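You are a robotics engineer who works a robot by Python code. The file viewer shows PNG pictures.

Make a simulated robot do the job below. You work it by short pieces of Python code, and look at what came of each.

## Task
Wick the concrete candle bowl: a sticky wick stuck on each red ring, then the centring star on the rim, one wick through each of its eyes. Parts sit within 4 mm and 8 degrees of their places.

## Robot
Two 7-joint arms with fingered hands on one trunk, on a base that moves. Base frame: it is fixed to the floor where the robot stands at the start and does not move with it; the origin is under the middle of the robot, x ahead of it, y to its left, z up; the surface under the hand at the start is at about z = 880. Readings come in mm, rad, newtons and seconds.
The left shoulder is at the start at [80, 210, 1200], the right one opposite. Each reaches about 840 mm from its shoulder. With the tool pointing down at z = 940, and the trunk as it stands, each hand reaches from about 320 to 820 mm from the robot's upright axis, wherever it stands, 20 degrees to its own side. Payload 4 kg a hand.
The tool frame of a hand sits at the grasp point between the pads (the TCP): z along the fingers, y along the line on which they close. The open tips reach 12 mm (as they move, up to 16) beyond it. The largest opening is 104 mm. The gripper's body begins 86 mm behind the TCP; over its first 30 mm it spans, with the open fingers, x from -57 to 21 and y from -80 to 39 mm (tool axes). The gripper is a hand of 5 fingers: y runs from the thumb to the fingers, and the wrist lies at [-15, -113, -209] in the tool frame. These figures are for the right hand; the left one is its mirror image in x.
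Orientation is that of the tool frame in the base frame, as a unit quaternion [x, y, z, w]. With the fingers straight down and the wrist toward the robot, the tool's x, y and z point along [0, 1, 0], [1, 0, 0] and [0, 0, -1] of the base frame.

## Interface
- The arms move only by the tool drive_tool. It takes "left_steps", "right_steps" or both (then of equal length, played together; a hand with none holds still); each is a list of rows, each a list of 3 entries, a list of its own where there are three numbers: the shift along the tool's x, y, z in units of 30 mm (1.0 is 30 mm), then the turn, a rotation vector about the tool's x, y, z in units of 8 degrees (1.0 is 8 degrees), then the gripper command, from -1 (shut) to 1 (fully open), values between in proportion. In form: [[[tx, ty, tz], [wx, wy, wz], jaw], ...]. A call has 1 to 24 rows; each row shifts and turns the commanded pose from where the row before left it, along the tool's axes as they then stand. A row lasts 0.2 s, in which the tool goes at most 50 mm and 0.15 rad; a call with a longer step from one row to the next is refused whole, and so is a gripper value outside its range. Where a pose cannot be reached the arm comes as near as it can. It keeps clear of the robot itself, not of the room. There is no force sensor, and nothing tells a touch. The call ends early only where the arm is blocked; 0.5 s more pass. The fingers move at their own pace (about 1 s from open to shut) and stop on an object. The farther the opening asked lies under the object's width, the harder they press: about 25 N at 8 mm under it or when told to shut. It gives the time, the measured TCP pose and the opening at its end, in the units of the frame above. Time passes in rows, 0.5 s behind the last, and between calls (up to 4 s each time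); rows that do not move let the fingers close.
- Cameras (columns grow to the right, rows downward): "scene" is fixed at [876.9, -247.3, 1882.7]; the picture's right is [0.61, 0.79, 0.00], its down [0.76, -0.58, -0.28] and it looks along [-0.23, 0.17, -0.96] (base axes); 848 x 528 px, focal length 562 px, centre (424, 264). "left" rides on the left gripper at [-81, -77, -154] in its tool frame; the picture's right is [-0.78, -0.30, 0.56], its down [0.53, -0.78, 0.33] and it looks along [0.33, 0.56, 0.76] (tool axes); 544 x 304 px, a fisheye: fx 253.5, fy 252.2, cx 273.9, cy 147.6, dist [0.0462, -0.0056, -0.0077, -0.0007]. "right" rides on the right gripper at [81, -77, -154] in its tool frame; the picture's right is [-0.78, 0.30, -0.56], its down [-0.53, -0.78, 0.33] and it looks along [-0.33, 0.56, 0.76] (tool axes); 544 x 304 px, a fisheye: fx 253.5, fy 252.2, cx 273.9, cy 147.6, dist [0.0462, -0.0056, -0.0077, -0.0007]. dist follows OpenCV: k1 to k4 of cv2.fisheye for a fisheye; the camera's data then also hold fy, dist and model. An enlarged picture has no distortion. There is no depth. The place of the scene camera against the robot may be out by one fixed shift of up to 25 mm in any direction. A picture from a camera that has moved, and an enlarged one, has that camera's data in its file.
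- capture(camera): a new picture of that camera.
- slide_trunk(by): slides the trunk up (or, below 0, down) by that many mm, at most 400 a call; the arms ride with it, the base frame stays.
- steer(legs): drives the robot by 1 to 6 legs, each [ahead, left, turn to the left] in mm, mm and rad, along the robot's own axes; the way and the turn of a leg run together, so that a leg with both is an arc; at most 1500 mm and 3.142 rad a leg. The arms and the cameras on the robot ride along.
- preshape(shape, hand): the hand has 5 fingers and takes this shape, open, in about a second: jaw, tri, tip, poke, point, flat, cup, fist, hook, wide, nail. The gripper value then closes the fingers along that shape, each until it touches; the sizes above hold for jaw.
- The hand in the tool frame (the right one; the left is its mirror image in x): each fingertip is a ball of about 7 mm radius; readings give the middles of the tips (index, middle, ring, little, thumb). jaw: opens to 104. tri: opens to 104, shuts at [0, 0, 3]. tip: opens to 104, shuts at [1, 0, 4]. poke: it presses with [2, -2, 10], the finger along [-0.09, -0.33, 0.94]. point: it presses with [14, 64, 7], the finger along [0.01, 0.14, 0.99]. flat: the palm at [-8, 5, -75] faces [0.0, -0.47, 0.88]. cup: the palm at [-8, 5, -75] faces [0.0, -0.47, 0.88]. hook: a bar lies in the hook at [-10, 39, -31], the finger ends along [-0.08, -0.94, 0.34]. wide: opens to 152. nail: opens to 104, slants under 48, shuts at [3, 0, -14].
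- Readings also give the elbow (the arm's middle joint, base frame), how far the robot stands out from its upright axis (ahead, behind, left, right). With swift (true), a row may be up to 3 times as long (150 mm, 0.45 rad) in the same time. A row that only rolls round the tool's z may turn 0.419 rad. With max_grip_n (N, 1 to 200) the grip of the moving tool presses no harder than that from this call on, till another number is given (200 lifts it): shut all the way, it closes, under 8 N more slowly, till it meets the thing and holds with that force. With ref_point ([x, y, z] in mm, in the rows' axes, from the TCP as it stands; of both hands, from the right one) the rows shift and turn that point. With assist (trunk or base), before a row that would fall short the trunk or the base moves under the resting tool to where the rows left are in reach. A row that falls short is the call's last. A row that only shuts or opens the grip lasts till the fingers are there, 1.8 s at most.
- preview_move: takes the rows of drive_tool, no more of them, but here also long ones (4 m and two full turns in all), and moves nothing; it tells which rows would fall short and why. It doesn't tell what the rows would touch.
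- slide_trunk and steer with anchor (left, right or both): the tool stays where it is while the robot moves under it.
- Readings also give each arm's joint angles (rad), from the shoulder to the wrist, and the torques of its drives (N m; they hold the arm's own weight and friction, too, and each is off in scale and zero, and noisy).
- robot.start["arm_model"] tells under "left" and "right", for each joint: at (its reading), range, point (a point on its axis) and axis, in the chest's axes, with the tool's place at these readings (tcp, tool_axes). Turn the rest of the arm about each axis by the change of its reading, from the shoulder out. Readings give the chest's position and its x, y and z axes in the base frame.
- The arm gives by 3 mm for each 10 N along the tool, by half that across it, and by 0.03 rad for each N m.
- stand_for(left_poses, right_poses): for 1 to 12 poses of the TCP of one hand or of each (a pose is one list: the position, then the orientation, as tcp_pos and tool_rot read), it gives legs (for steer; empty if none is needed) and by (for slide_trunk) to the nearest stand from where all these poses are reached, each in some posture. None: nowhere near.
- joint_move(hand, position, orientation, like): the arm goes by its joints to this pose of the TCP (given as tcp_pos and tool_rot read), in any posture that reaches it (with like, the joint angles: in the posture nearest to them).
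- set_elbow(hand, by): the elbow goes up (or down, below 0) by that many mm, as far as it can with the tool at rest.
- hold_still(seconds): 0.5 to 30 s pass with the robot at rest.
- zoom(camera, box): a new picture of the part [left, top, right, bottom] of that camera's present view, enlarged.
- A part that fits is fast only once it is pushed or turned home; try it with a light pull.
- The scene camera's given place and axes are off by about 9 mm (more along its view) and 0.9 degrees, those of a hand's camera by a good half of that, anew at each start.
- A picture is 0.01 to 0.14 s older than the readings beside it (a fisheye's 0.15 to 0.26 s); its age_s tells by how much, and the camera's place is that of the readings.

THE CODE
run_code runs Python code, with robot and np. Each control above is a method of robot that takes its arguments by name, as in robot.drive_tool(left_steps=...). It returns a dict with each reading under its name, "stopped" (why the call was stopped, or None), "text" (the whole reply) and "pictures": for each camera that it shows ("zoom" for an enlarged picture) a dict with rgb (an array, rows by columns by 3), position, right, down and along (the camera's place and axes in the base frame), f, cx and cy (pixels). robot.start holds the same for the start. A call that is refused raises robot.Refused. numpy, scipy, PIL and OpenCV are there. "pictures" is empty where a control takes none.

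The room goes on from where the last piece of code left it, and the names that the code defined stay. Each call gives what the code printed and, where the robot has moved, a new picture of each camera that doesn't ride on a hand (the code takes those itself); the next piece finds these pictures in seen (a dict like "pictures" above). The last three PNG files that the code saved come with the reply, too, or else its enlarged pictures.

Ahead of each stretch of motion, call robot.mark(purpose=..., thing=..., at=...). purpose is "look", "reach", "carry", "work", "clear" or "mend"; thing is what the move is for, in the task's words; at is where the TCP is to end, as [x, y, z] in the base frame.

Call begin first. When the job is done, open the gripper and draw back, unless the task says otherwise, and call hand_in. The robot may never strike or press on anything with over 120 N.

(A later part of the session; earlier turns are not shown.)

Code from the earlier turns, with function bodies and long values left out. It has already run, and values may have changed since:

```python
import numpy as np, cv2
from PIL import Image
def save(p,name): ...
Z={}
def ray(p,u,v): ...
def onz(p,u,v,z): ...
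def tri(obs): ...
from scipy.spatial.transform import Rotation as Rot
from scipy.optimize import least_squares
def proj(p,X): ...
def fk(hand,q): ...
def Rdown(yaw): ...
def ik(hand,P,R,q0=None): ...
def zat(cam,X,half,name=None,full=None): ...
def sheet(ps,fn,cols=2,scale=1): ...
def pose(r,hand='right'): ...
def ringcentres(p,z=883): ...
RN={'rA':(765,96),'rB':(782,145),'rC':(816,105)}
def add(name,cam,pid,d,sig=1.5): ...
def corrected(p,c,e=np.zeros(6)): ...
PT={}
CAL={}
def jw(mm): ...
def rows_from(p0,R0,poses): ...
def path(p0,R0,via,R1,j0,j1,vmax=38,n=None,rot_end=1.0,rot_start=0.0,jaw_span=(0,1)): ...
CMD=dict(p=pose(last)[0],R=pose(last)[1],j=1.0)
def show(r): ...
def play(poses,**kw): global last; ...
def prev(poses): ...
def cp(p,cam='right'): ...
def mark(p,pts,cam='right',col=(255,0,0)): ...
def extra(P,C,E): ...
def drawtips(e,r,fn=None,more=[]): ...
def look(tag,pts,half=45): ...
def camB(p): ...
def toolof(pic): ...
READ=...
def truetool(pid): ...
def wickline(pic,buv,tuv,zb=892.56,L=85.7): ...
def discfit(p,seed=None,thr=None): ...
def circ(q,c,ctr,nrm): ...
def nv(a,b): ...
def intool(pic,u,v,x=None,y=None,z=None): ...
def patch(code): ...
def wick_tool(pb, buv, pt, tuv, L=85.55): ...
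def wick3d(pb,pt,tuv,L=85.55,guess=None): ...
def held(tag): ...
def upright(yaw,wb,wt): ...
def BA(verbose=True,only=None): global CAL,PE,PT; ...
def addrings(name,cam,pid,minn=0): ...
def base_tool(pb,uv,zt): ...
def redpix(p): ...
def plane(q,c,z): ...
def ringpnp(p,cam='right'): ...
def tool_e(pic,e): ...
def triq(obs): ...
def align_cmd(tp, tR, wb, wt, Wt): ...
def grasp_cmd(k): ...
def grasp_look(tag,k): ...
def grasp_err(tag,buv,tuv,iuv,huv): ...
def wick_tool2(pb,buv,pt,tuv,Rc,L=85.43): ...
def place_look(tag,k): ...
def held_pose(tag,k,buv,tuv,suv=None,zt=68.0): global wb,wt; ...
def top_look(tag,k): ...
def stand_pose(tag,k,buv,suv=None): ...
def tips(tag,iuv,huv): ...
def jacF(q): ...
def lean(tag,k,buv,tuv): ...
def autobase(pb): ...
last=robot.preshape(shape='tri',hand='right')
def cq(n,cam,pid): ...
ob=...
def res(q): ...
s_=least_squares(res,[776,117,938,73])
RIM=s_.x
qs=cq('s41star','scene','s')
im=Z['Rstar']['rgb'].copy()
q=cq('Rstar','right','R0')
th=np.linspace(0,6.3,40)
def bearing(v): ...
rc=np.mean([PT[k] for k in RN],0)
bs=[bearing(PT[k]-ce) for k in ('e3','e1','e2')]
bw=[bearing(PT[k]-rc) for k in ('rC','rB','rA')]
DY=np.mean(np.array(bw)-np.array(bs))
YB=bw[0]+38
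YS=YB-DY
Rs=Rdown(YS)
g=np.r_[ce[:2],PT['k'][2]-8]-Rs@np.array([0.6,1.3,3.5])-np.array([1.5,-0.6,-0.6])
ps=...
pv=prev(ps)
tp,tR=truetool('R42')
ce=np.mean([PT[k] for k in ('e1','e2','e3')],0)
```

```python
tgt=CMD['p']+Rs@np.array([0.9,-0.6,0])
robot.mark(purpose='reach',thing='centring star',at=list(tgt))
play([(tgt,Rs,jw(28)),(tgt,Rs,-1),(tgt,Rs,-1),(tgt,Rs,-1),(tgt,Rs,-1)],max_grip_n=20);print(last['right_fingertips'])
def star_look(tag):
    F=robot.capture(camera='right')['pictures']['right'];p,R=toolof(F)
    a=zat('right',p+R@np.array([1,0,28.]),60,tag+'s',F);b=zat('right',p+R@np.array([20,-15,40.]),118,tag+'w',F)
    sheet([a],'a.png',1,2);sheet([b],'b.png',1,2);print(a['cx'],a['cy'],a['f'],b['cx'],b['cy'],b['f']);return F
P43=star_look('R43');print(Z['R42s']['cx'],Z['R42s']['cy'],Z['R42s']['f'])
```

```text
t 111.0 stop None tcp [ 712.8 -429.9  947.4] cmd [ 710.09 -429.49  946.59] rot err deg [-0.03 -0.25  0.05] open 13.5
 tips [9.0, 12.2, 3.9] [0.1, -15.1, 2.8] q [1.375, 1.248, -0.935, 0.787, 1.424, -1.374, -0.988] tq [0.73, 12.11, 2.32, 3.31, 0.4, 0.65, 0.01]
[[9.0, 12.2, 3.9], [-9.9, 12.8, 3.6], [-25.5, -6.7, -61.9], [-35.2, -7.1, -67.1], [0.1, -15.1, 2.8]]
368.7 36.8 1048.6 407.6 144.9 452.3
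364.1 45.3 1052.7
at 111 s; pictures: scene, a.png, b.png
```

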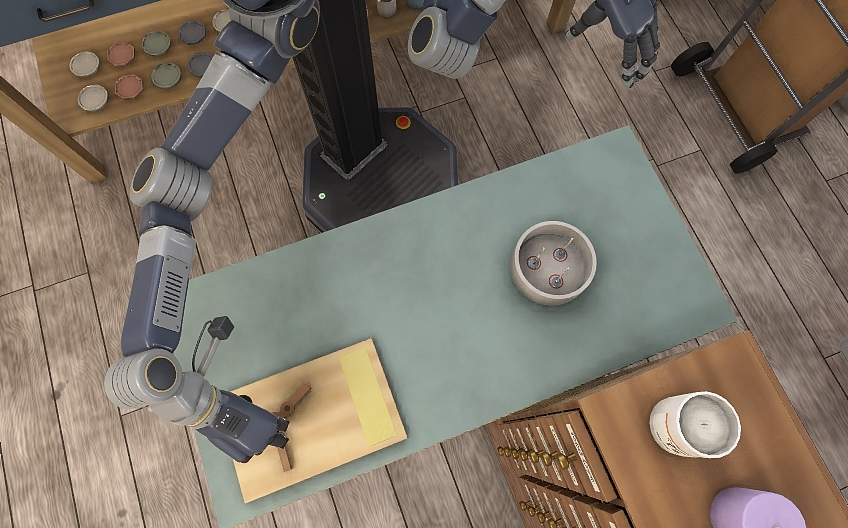

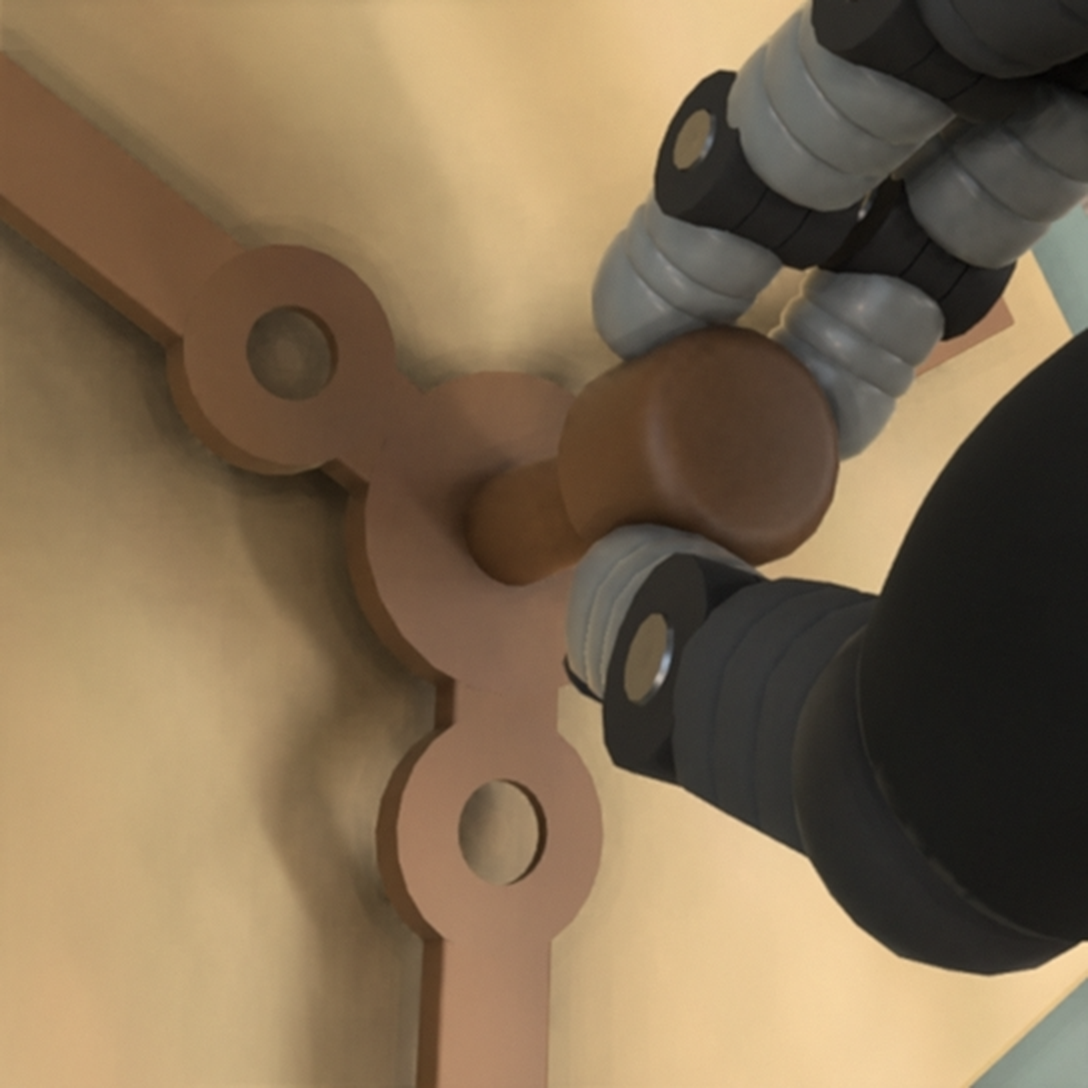

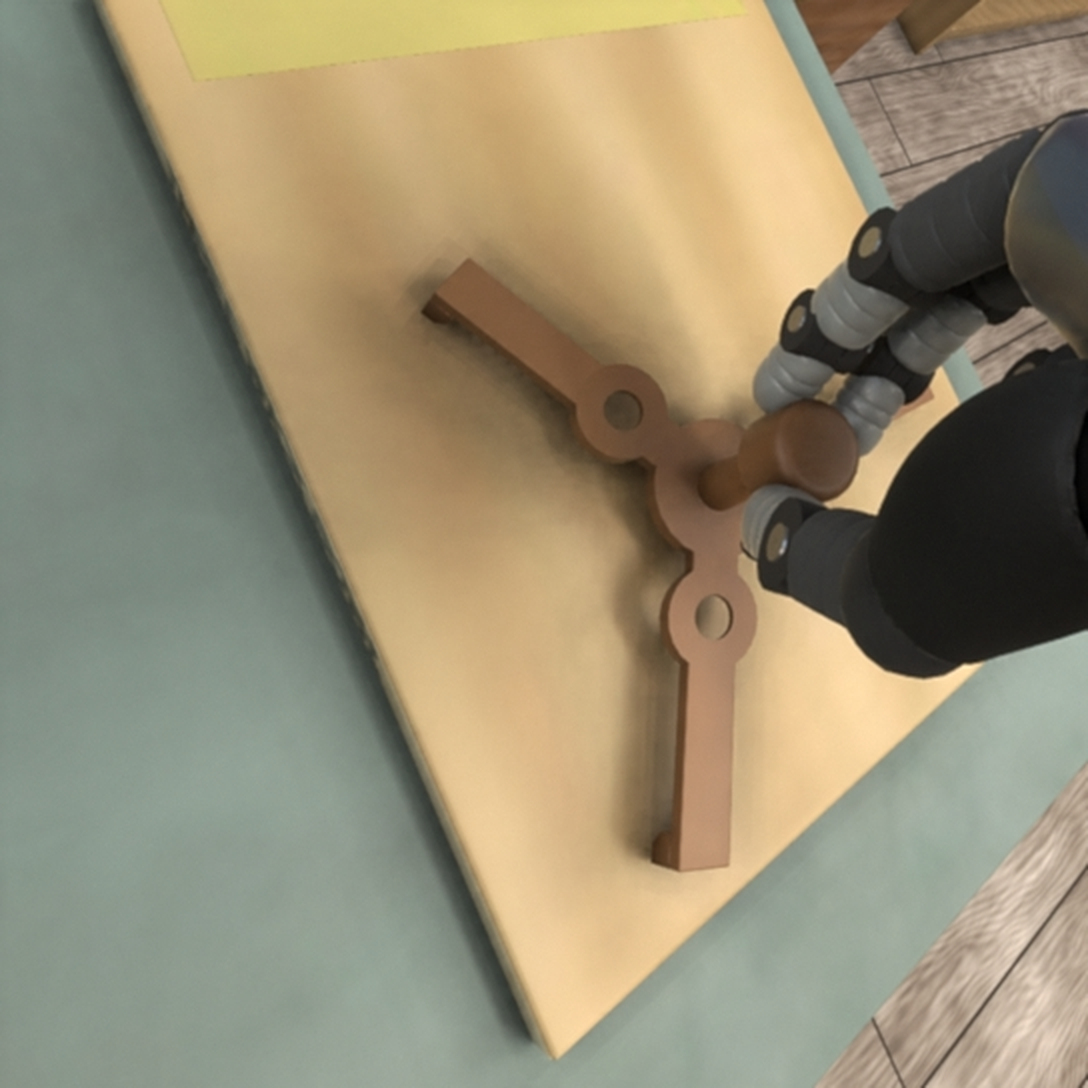

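```python
def smodel():
    M={'k':np.array([0,0,44.7])}
    for i,a in zip((1,2,3),(0,120,240)):
        Rz=Rot.from_euler('z',a,degrees=True).as_matrix()
        M[f'e{i}']=Rz@[30,0,0.];M[f'l{i}']=Rz@[79.4,6,0.];M[f'r{i}']=Rz@[79.4,-6,0.]
    return M
SM=smodel()
def starfit(obs,x0=None):
    # pose of the star (plate top, centre) in the tool frame
    R00=np.array([[1,0,0],[0,-1,0],[0,0,-1.]])
    def f(x):
        Rr=Rot.from_rotvec(x[3:]).as_matrix()@R00;r=[]
        for nm,k,u,v,s in obs:
            tp_,tR_=toolof(Z[nm]);r.append((proj(cp(Z[nm]),tp_+tR_@(x[:3]+Rr@SM[k]))[0]-[u/2,v/2])/s)
        return np.concatenate(r)
    s=least_squares(f,[1,1,40,0,0,0.14] if x0 is None else x0,x_scale=[1,1,1,.02,.02,.02]);x=s.x
    print('star in tool',x[:3],'rot deg',np.degrees(x[3:]),'res',s.fun);return x[:3],Rot.from_rotvec(x[3:]).as_matrix()@R00
sp,sR=starfit([('R43s','e1',292,353,1),('R43s','e2',502,832,1),('R43s','k',747,438,2.5),('R43w','r1',469,258,1),('R43w','l1',435,292,1),('R43w','r2',680,869,1),('R43w','l2',730,866,1),('R43s','r3',1014,322,1.5)])
Rstar=Rot.from_euler('z',bw[1],degrees=True).as_matrix()   # wanted star axes: eye 1 toward ring B
def star_cmd(P_under,off):
    Rt=Rstar@sR.T;return np.array(P_under)+[0,0,6]-Rt@sp-off,Rt
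OFF2=np.array([0.9,-0.3,-0.7])
tgt,Rt=star_cmd(PT['wA']+[0,0,7],OFF2);print(tgt,np.degrees(Rot.from_matrix(Rt@Rdown(YB).T).as_rotvec()))
p0=CMD['p'].copy()
ps=path(p0,CMD['R'],[p0+[0,0,16],p0+[2,18,52],[735,-160,1046],tgt+[-3,-40,17],tgt+[0,-4,13],tgt],Rt,-1,-1,vmax=42,rot_start=.1,rot_end=.8)
for P,R_,j in ps: print(P,'feet z',round((P+OFF2+R_@sp)[2]-14,1))
pv=prev(ps)
```

```text
star in tool [-0.14 -0.2  40.34] rot deg [ 1.07 -0.27  9.33] res [ 0.05  0.36  0.15 -0.7   0.41  0.    0.04 -0.41 -0.49  0.56 -0.63  0.85  0.16 -0.64  0.1   0.31]
[ 752.99   96.76 1033.12] [ 0.53 -0.96  1.44]
[ 710.09 -429.49  951.67] feet z 896.6
[ 710.11 -429.35  965.24] feet z 910.2
[ 710.94 -422.02  985.92] feet z 930.9
[ 713.36 -399.35 1005.39] feet z 950.3
[ 716.93 -363.38 1018.86] feet z 963.8
[ 720.67 -324.25 1028.38] feet z 973.3
[ 724.33 -284.54 1035.21] feet z 980.2
[ 727.91 -244.55 1040.17] feet z 985.1
[ 731.38 -204.39 1043.67] feet z 988.6
[ 734.67 -164.13 1045.85] feet z 990.8
[ 737.69 -123.8  1047.16] feet z 992.1
[ 740.45  -83.45 1048.27] feet z 993.2
[ 743.08  -43.09 1049.14] feet z 994.1
[ 745.73   -2.72 1049.76] feet z 994.7
[ 748.42   35.81 1050.08] feet z 995.0
[ 750.82   66.33 1049.9 ] feet z 994.9
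[ 752.77   88.21 1047.58] feet z 992.5
[ 752.99   96.03 1038.15] feet z 983.1
[ 752.99   96.76 1033.12] feet z 978.1
19 every row is in reach
right fingertips at the last pose, as now bent (base frame): [[761.0, 110.0, 1029.0], [768.0, 92.0, 1030.0], [754.0, 70.0, 1094.0], [758.0, 60.0, 1099.0], [739.0, 92.0, 1029.0]]
at 111 s; pictures: scene
```

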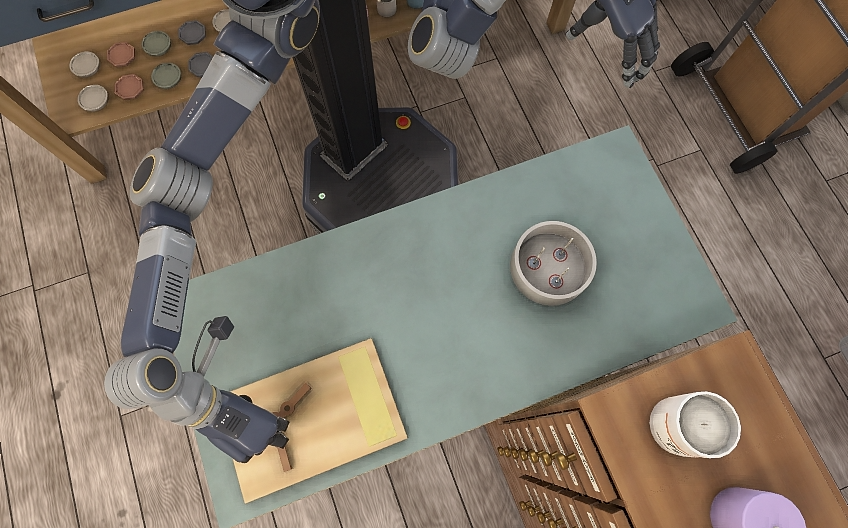

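```python
robot.mark(purpose='carry',thing='centring star',at=list(tgt))
play(ps+[ps[-1]]*3);print(last['right_fingertips'])
P44=star_look('R44')
l=zat('left',[770,112,945],52,'L44');s=zat('scene',[770,110,940],60,'s44');sheet([l,s],'c.png',2,1.2)
```

```text
t 115.6 stop None tcp [ 753.4   96.4 1031.8] cmd [ 752.99   96.76 1033.12] rot err deg [-0.16 -0.29  0.07] open 12.1
 tips [9.0, 12.2, 3.9] [1.7, -15.4, 2.8] q [0.616, 1.347, -1.197, 1.599, 0.915, -1.417, 0.663] tq [0.46, 9.64, 3.52, 1.86, -0.47, 0.91, 0.07]
[[9.0, 12.2, 3.9], [-9.5, 11.6, 4.0], [-24.6, -5.8, -65.3], [-36.6, -5.8, -70.9], [1.7, -15.4, 2.8]]
368.7 36.8 1048.6 407.6 144.9 452.3
at 116 s; pictures: scene, a.png, b.png
```

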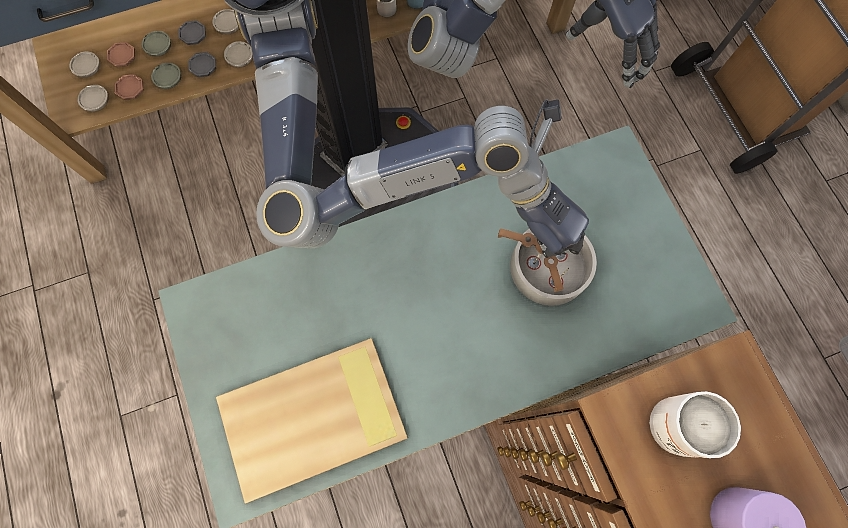

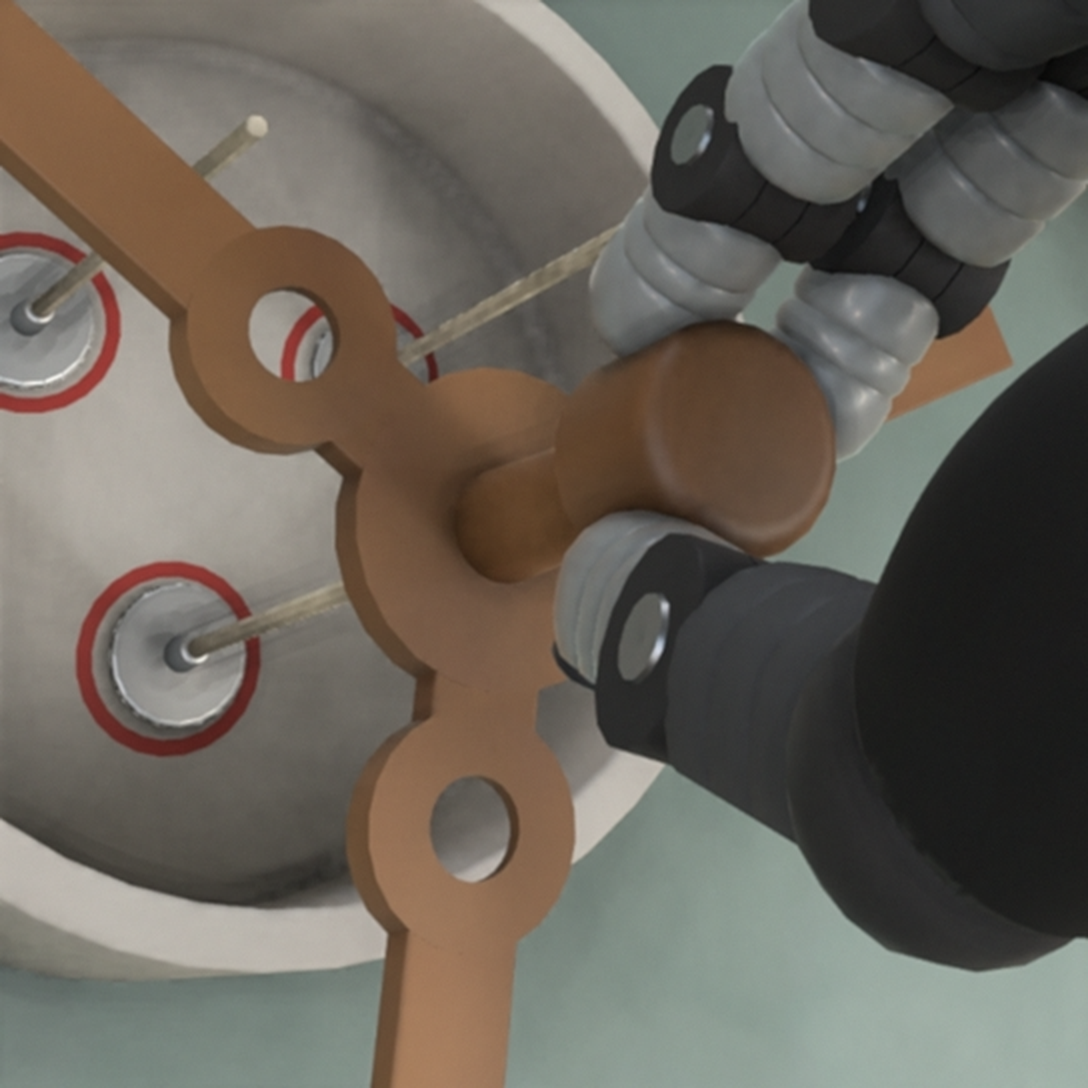

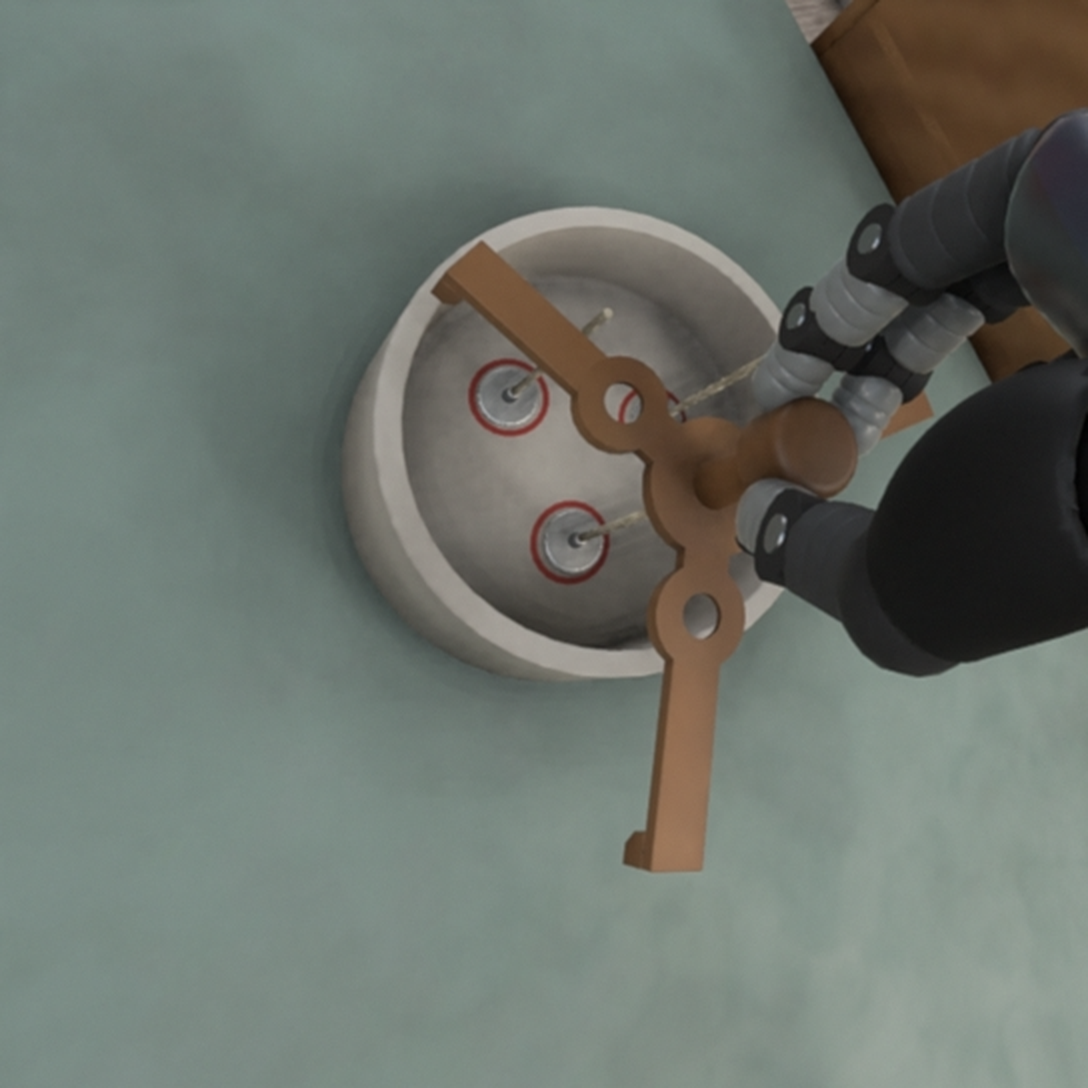

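```python
sp,sR=starfit([('R44s','e1',295,334,1),('R44s','e2',475,829,1),('R44s','k',745,433,2.5),('R44w','r1',483,241,1),('R44w','l1',446,273,1),('R44w','r2',651,871,1),('R44w','l2',703,869,1),('R44s','r3',1012,365,1.5),('R44s','l3',990,308,1.5)])
c=zat('right',[775,117,895],58,'R44bowl',P44);e=ringpnp(c);tp,tR=tool_e(P44,e);print('true-cmd',tp-CMD['p'])
print('hub underside - wick top',tp+tR@sp-[0,0,6]-PT['wA'],'star rot vs wanted',np.degrees(Rot.from_matrix(tR@sR@Rstar.T).as_rotvec()))
sheet([Z['L44']],'a.png',1,2);sheet([Z['s44']],'b.png',1,1.5)
```

```text
star in tool [ 0.63 -0.59 40.67] rot deg [ 2.85 -0.47 14.19] res [ 0.62  1.23 -0.35 -0.19 -0.25 -1.55  1.15  0.33  1.22 -0.22 -0.96  0.41 -0.31  1.19  1.88  3.74 -2.95 -5.98]
pnp [ 1.78 -0.2   0.22] [-0.01 -0.01  0.02] rms 0.5910644686259822 4134
true-cmd [ 0.66 -0.23 -0.83]
hub underside - wick top [-0.74  0.47  6.53] star rot vs wanted [-0.89  1.49 -4.79]
at 116 s; pictures: a.png, b.png
```

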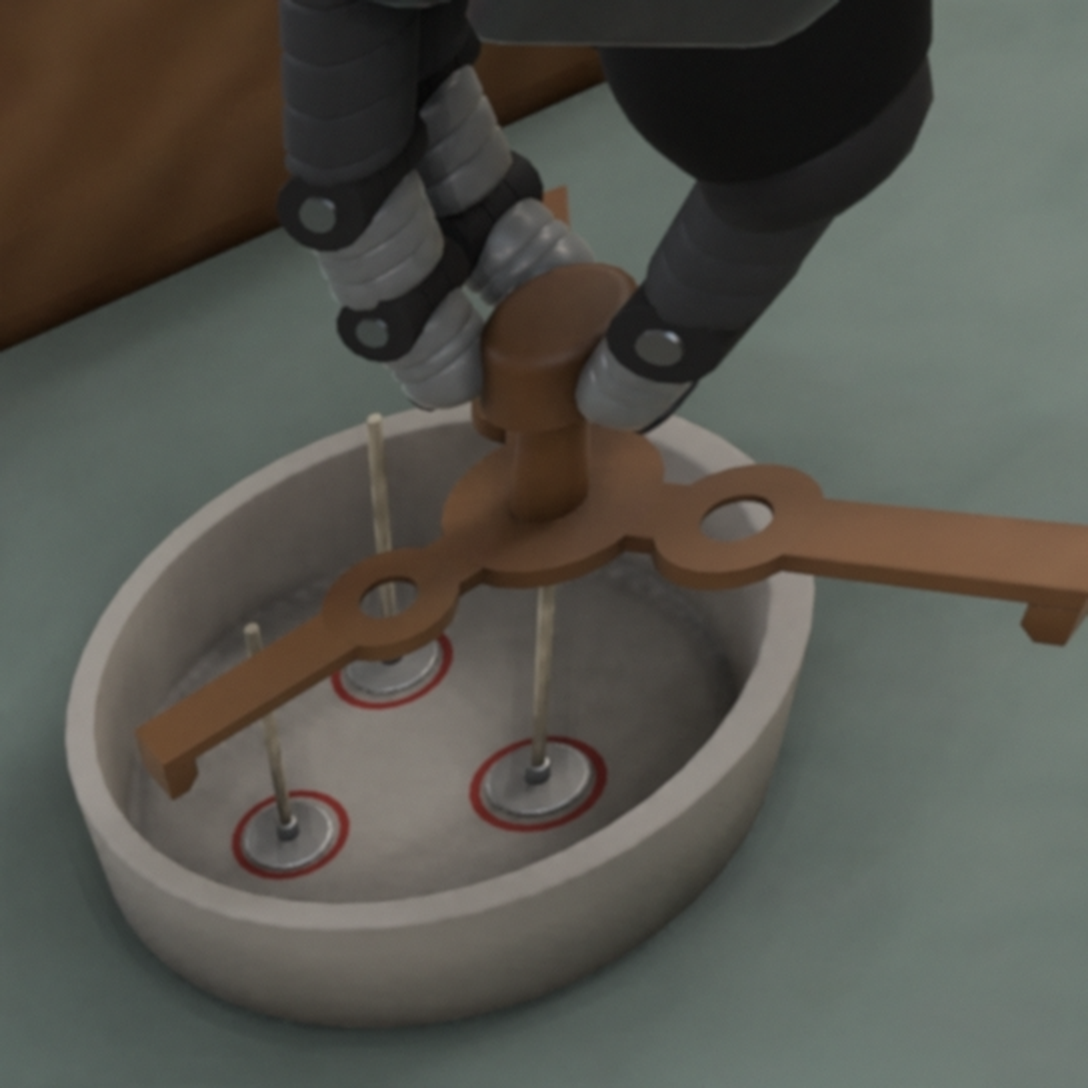

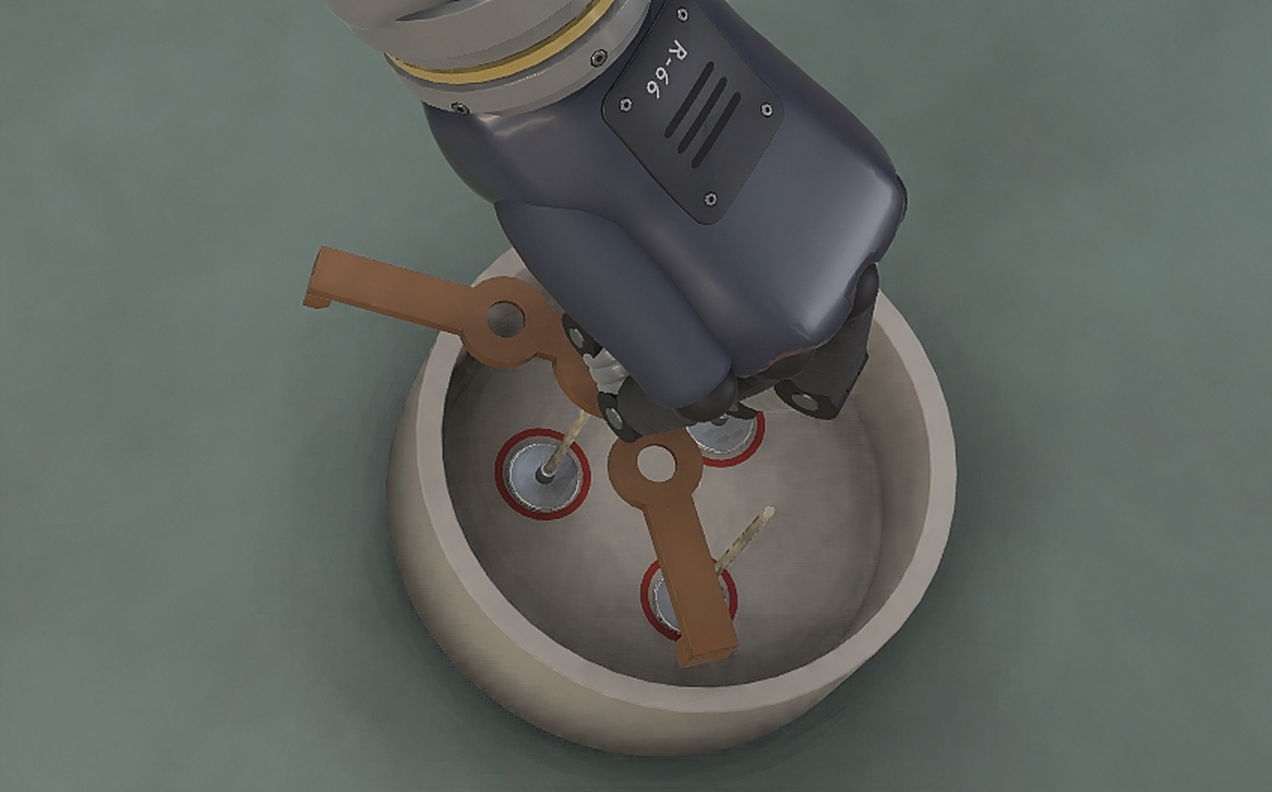

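```python
sp,sR=starfit([('R44s','e1',295,334,1),('R44s','e2',475,829,1),('R44s','k',745,433,2.5),('R44w','r1',483,241,1),('R44w','l1',446,273,1),('R44w','r2',651,871,1),('R44w','l2',703,869,1),('R44s','r3',1012,365,1.5)])
OFF2=tp-CMD['p']
pA,Rt=star_cmd(PT['wA'],OFF2);print(pA,CMD['p'],np.degrees(Rot.from_matrix(Rt@CMD['R'].T).as_rotvec()))
robot.mark(purpose='work',thing='wick',at=list(pA+[0,0,-6.5]))
play([(pA+[0,0,dz],Rt,-1) for dz in (4,1,-1.5,-4,-6.5,-6.5,-6.5,-6.5,-6.5,-6.5)])
def press_look(tag,X):
    F=robot.capture(camera='right')['pictures']['right'];p,R=toolof(F)
    a=zat('right',p+R@np.array([1,0,28.]),60,tag+'s',F);b=zat('right',p+R@np.array([20,-15,40.]),118,tag+'w',F)
    c=zat('right',[775,117,895],58,tag+'bowl',F);e=ringpnp(c);tp,tR=tool_e(F,e);print('true tcp',tp,'true-cmd',tp-CMD['p'])
    l=zat('left',X,34,tag+'L');sheet([a],'a.png',1,2);sheet([l],'b.png',1,2);return e,tp,tR
e,tp,tR=press_look('R45',PT['rA']+[0,0,55])
```

```text
star in tool [ 0.92 -0.53 40.45] rot deg [ 2.1   0.63 13.31] res [-0.15  0.83 -0.21 -0.62  0.48  0.04 -0.15 -0.31 -0.09 -0.31 -0.05 -0.12  0.25  0.1   0.29  0.16]
[ 753.08   96.23 1026.36] [ 752.99   96.76 1033.12] [-0.62 -1.25  3.98]
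t 117.7 stop None tcp [ 753.5   98.1 1021.2] cmd [ 753.08   96.23 1019.86] rot err deg [ 0.16 -0.67  0.06] open 12.1
 tips [9.0, 12.2, 3.9] [1.7, -15.4, 2.8] q [0.639, 1.312, -1.211, 1.609, 0.906, -1.361, 0.585] tq [0.7, 8.24, 2.33, 1.5, -0.22, 0.37, 0.02]
pnp [-0.02 -0.61  0.5 ] [-0.02  0.01  0.06] rms 0.6017239662597424 4097
true tcp [ 754.43   95.79 1022.48] true-cmd [ 1.36 -0.44  2.61]
at 118 s; pictures: scene, a.png, b.png
```

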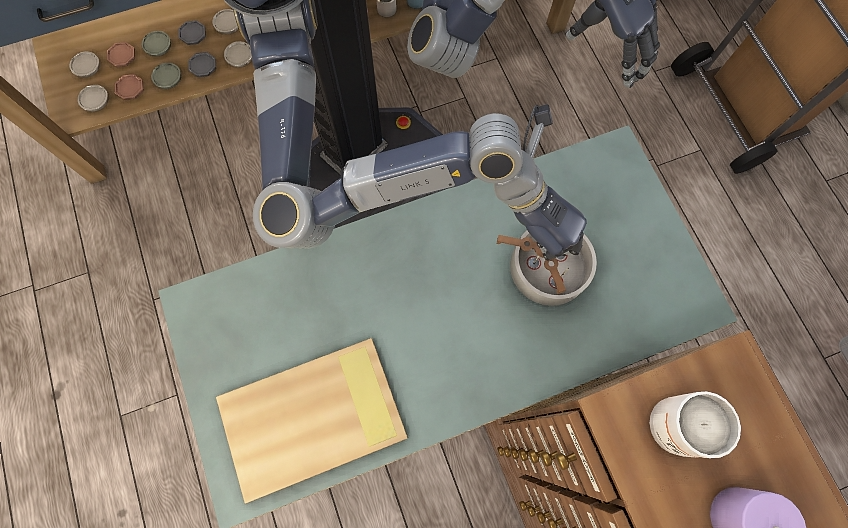

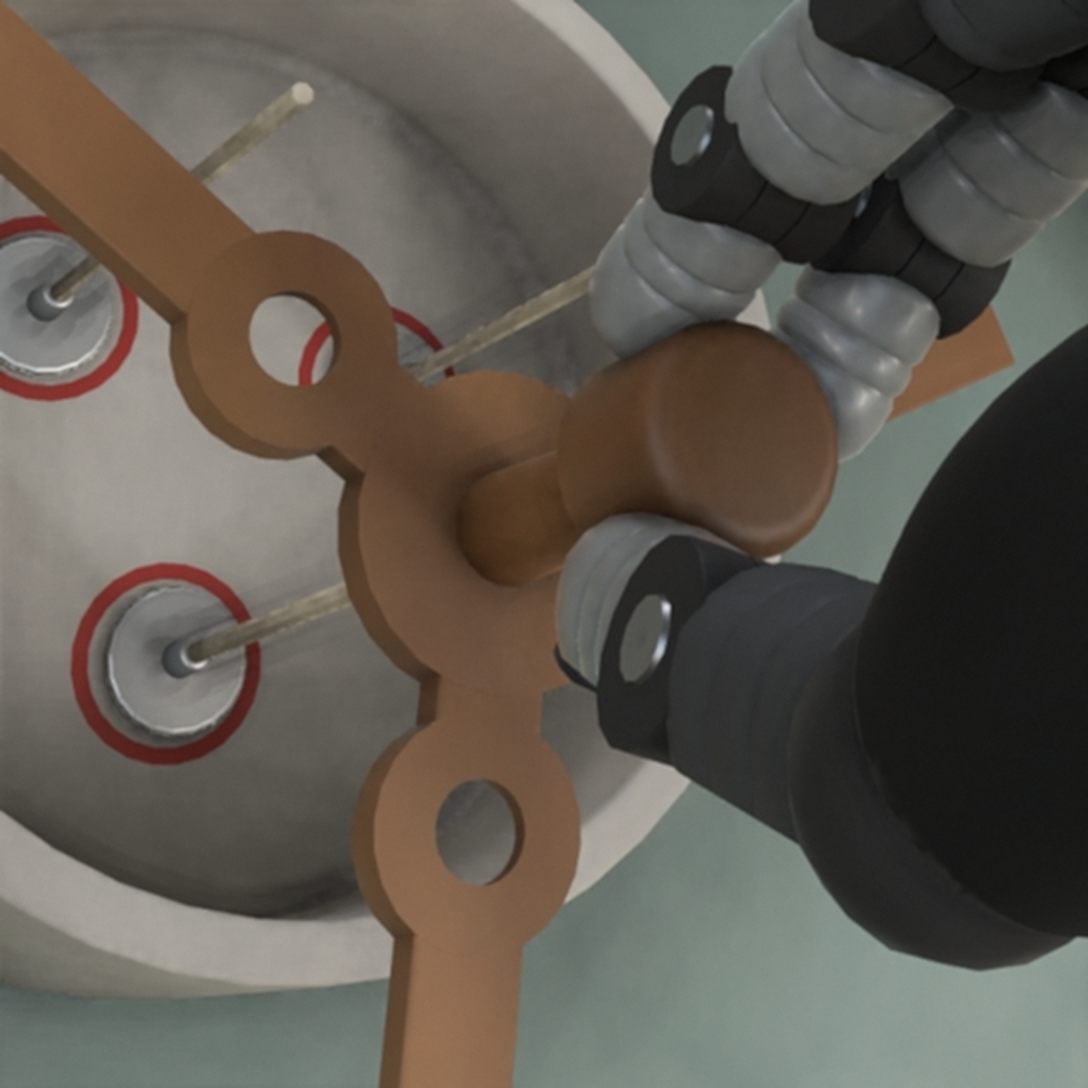

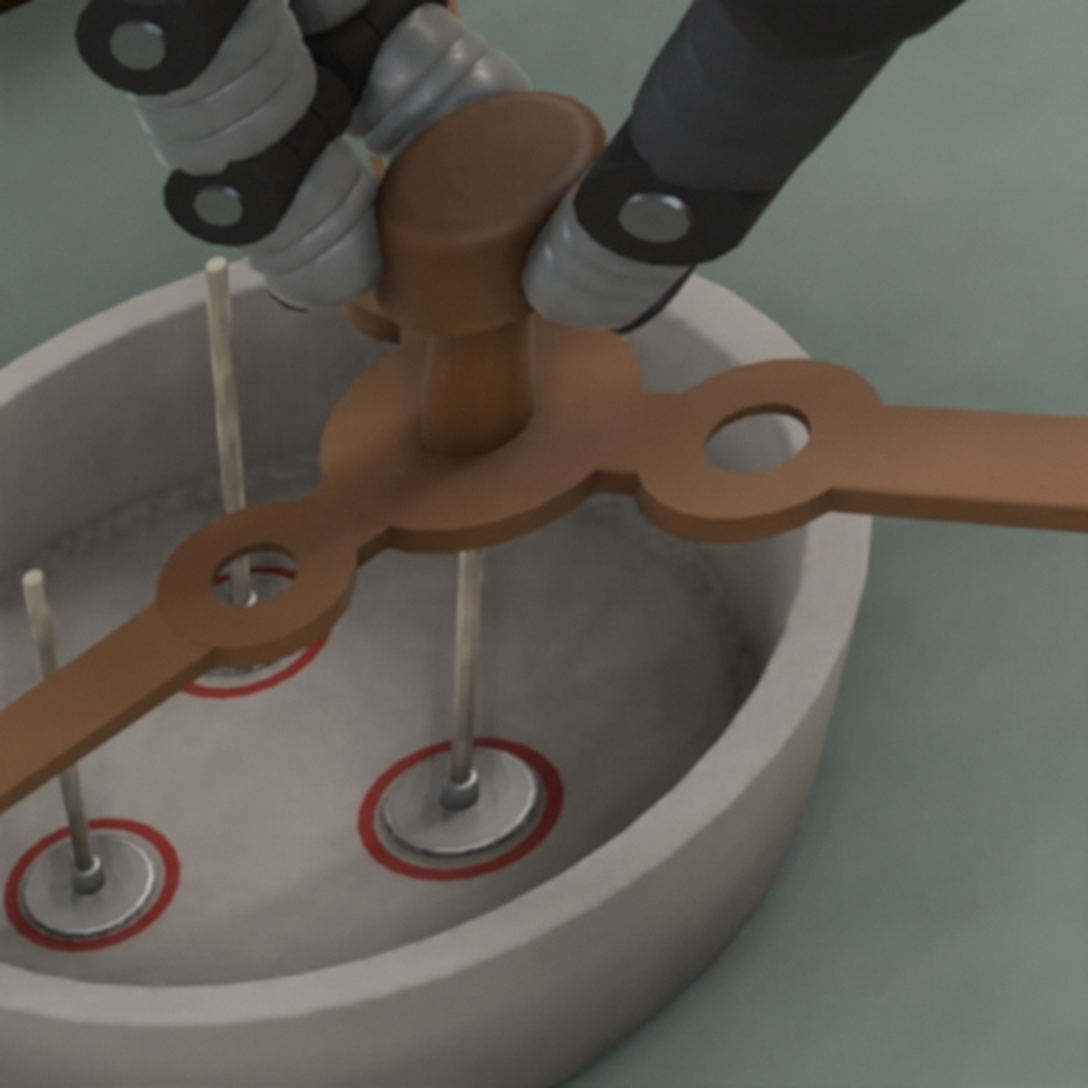

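```python
robot.mark(purpose='work',thing='wick',at=list(pA+[0,0,-10.5]))
play([(pA+[-0.4,0,dz],Rt,-1) for dz in (-8.5,-10.5,-10.5,-10.5,-10.5,-10.5,-10.5)])
e,tp,tR=press_look('R46',PT['rA']+[0,0,55])
```

```text
t 119.2 stop None tcp [ 753.9   97.9 1022.2] cmd [ 752.68   96.23 1015.86] rot err deg [ 0.36 -0.8   0.07] open 12.6
 tips [8.3, 11.1, 4.1] [-0.3, -14.8, 1.6] q [0.641, 1.307, -1.211, 1.611, 0.901, -1.354, 0.585] tq [0.53, 6.42, -0.41, 0.74, 0.13, -0.55, -0.03]
pnp [ 0.79 -0.26 -0.09] [-0.01 -0.    0.03] rms 0.5933107898289011 4142
true tcp [ 754.56   96.42 1021.95] true-cmd [1.89 0.19 6.09]
at 119 s; pictures: scene, a.png, b.png
```

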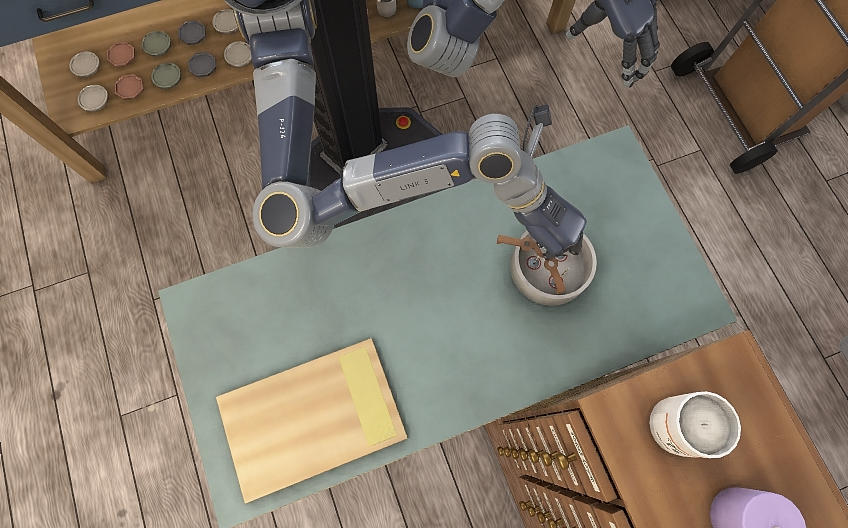

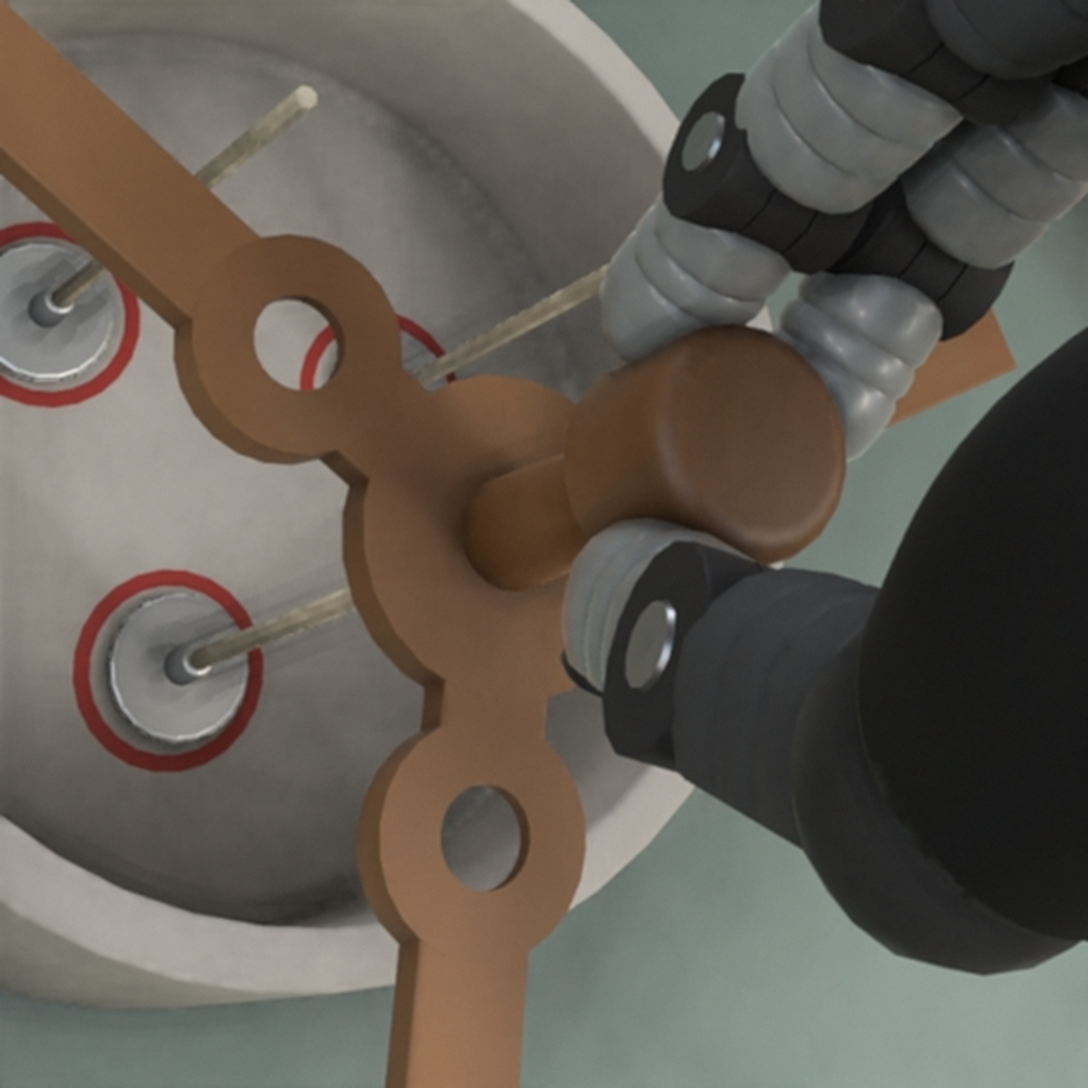

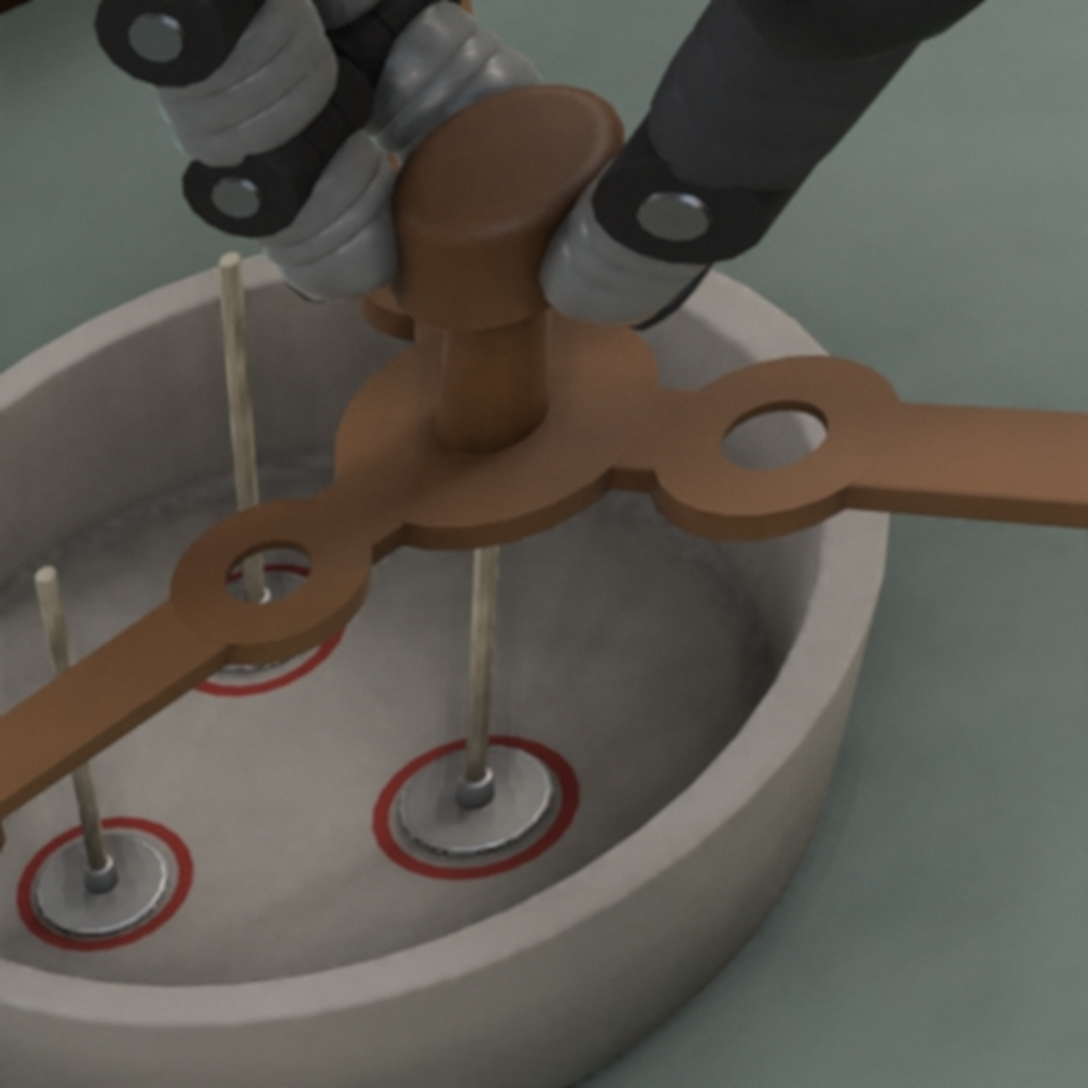

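```python
u=np.array([np.cos(np.radians(45)),np.sin(np.radians(45)),0]);p0=pA+[0,0,-4.6]
robot.mark(purpose='work',thing='wick',at=list(p0+3*u))
play([(p0+[0,0,-2],Rt,-1),(p0,Rt,-1),(p0+1.5*u,Rt,-1),(p0+3*u,Rt,-1)]+[(p0+3*u,Rt,-1)]*3)
e,tp,tR=press_look('R47',PT['rA']+[0,0,55])
print([(Z[n]['cx'],Z[n]['cy']) for n in ('R45L','R46L','R47L')])
```

```text
t 120.7 stop None tcp [ 755.7   97.3 1022.1] cmd [ 755.2    98.35 1021.76] rot err deg [ 0.1  -0.36  0.06] open 12.5
 tips [8.3, 11.1, 4.1] [-0.3, -14.8, 1.6] q [0.628, 1.314, -1.206, 1.599, 0.908, -1.363, 0.583] tq [0.53, 8.87, 2.68, 1.91, -0.39, 0.68, 0.02]
pnp [ 0.78  0.44 -0.08] [-0.01  0.    0.06] rms 0.5925211548321904 4218
true tcp [ 756.32   98.36 1022.63] true-cmd [1.12 0.01 0.87]
[(-634.6, 736.8), (-632.3, 738.6), (-632.6, 741.5)]
at 121 s; pictures: scene, a.png, b.png
```

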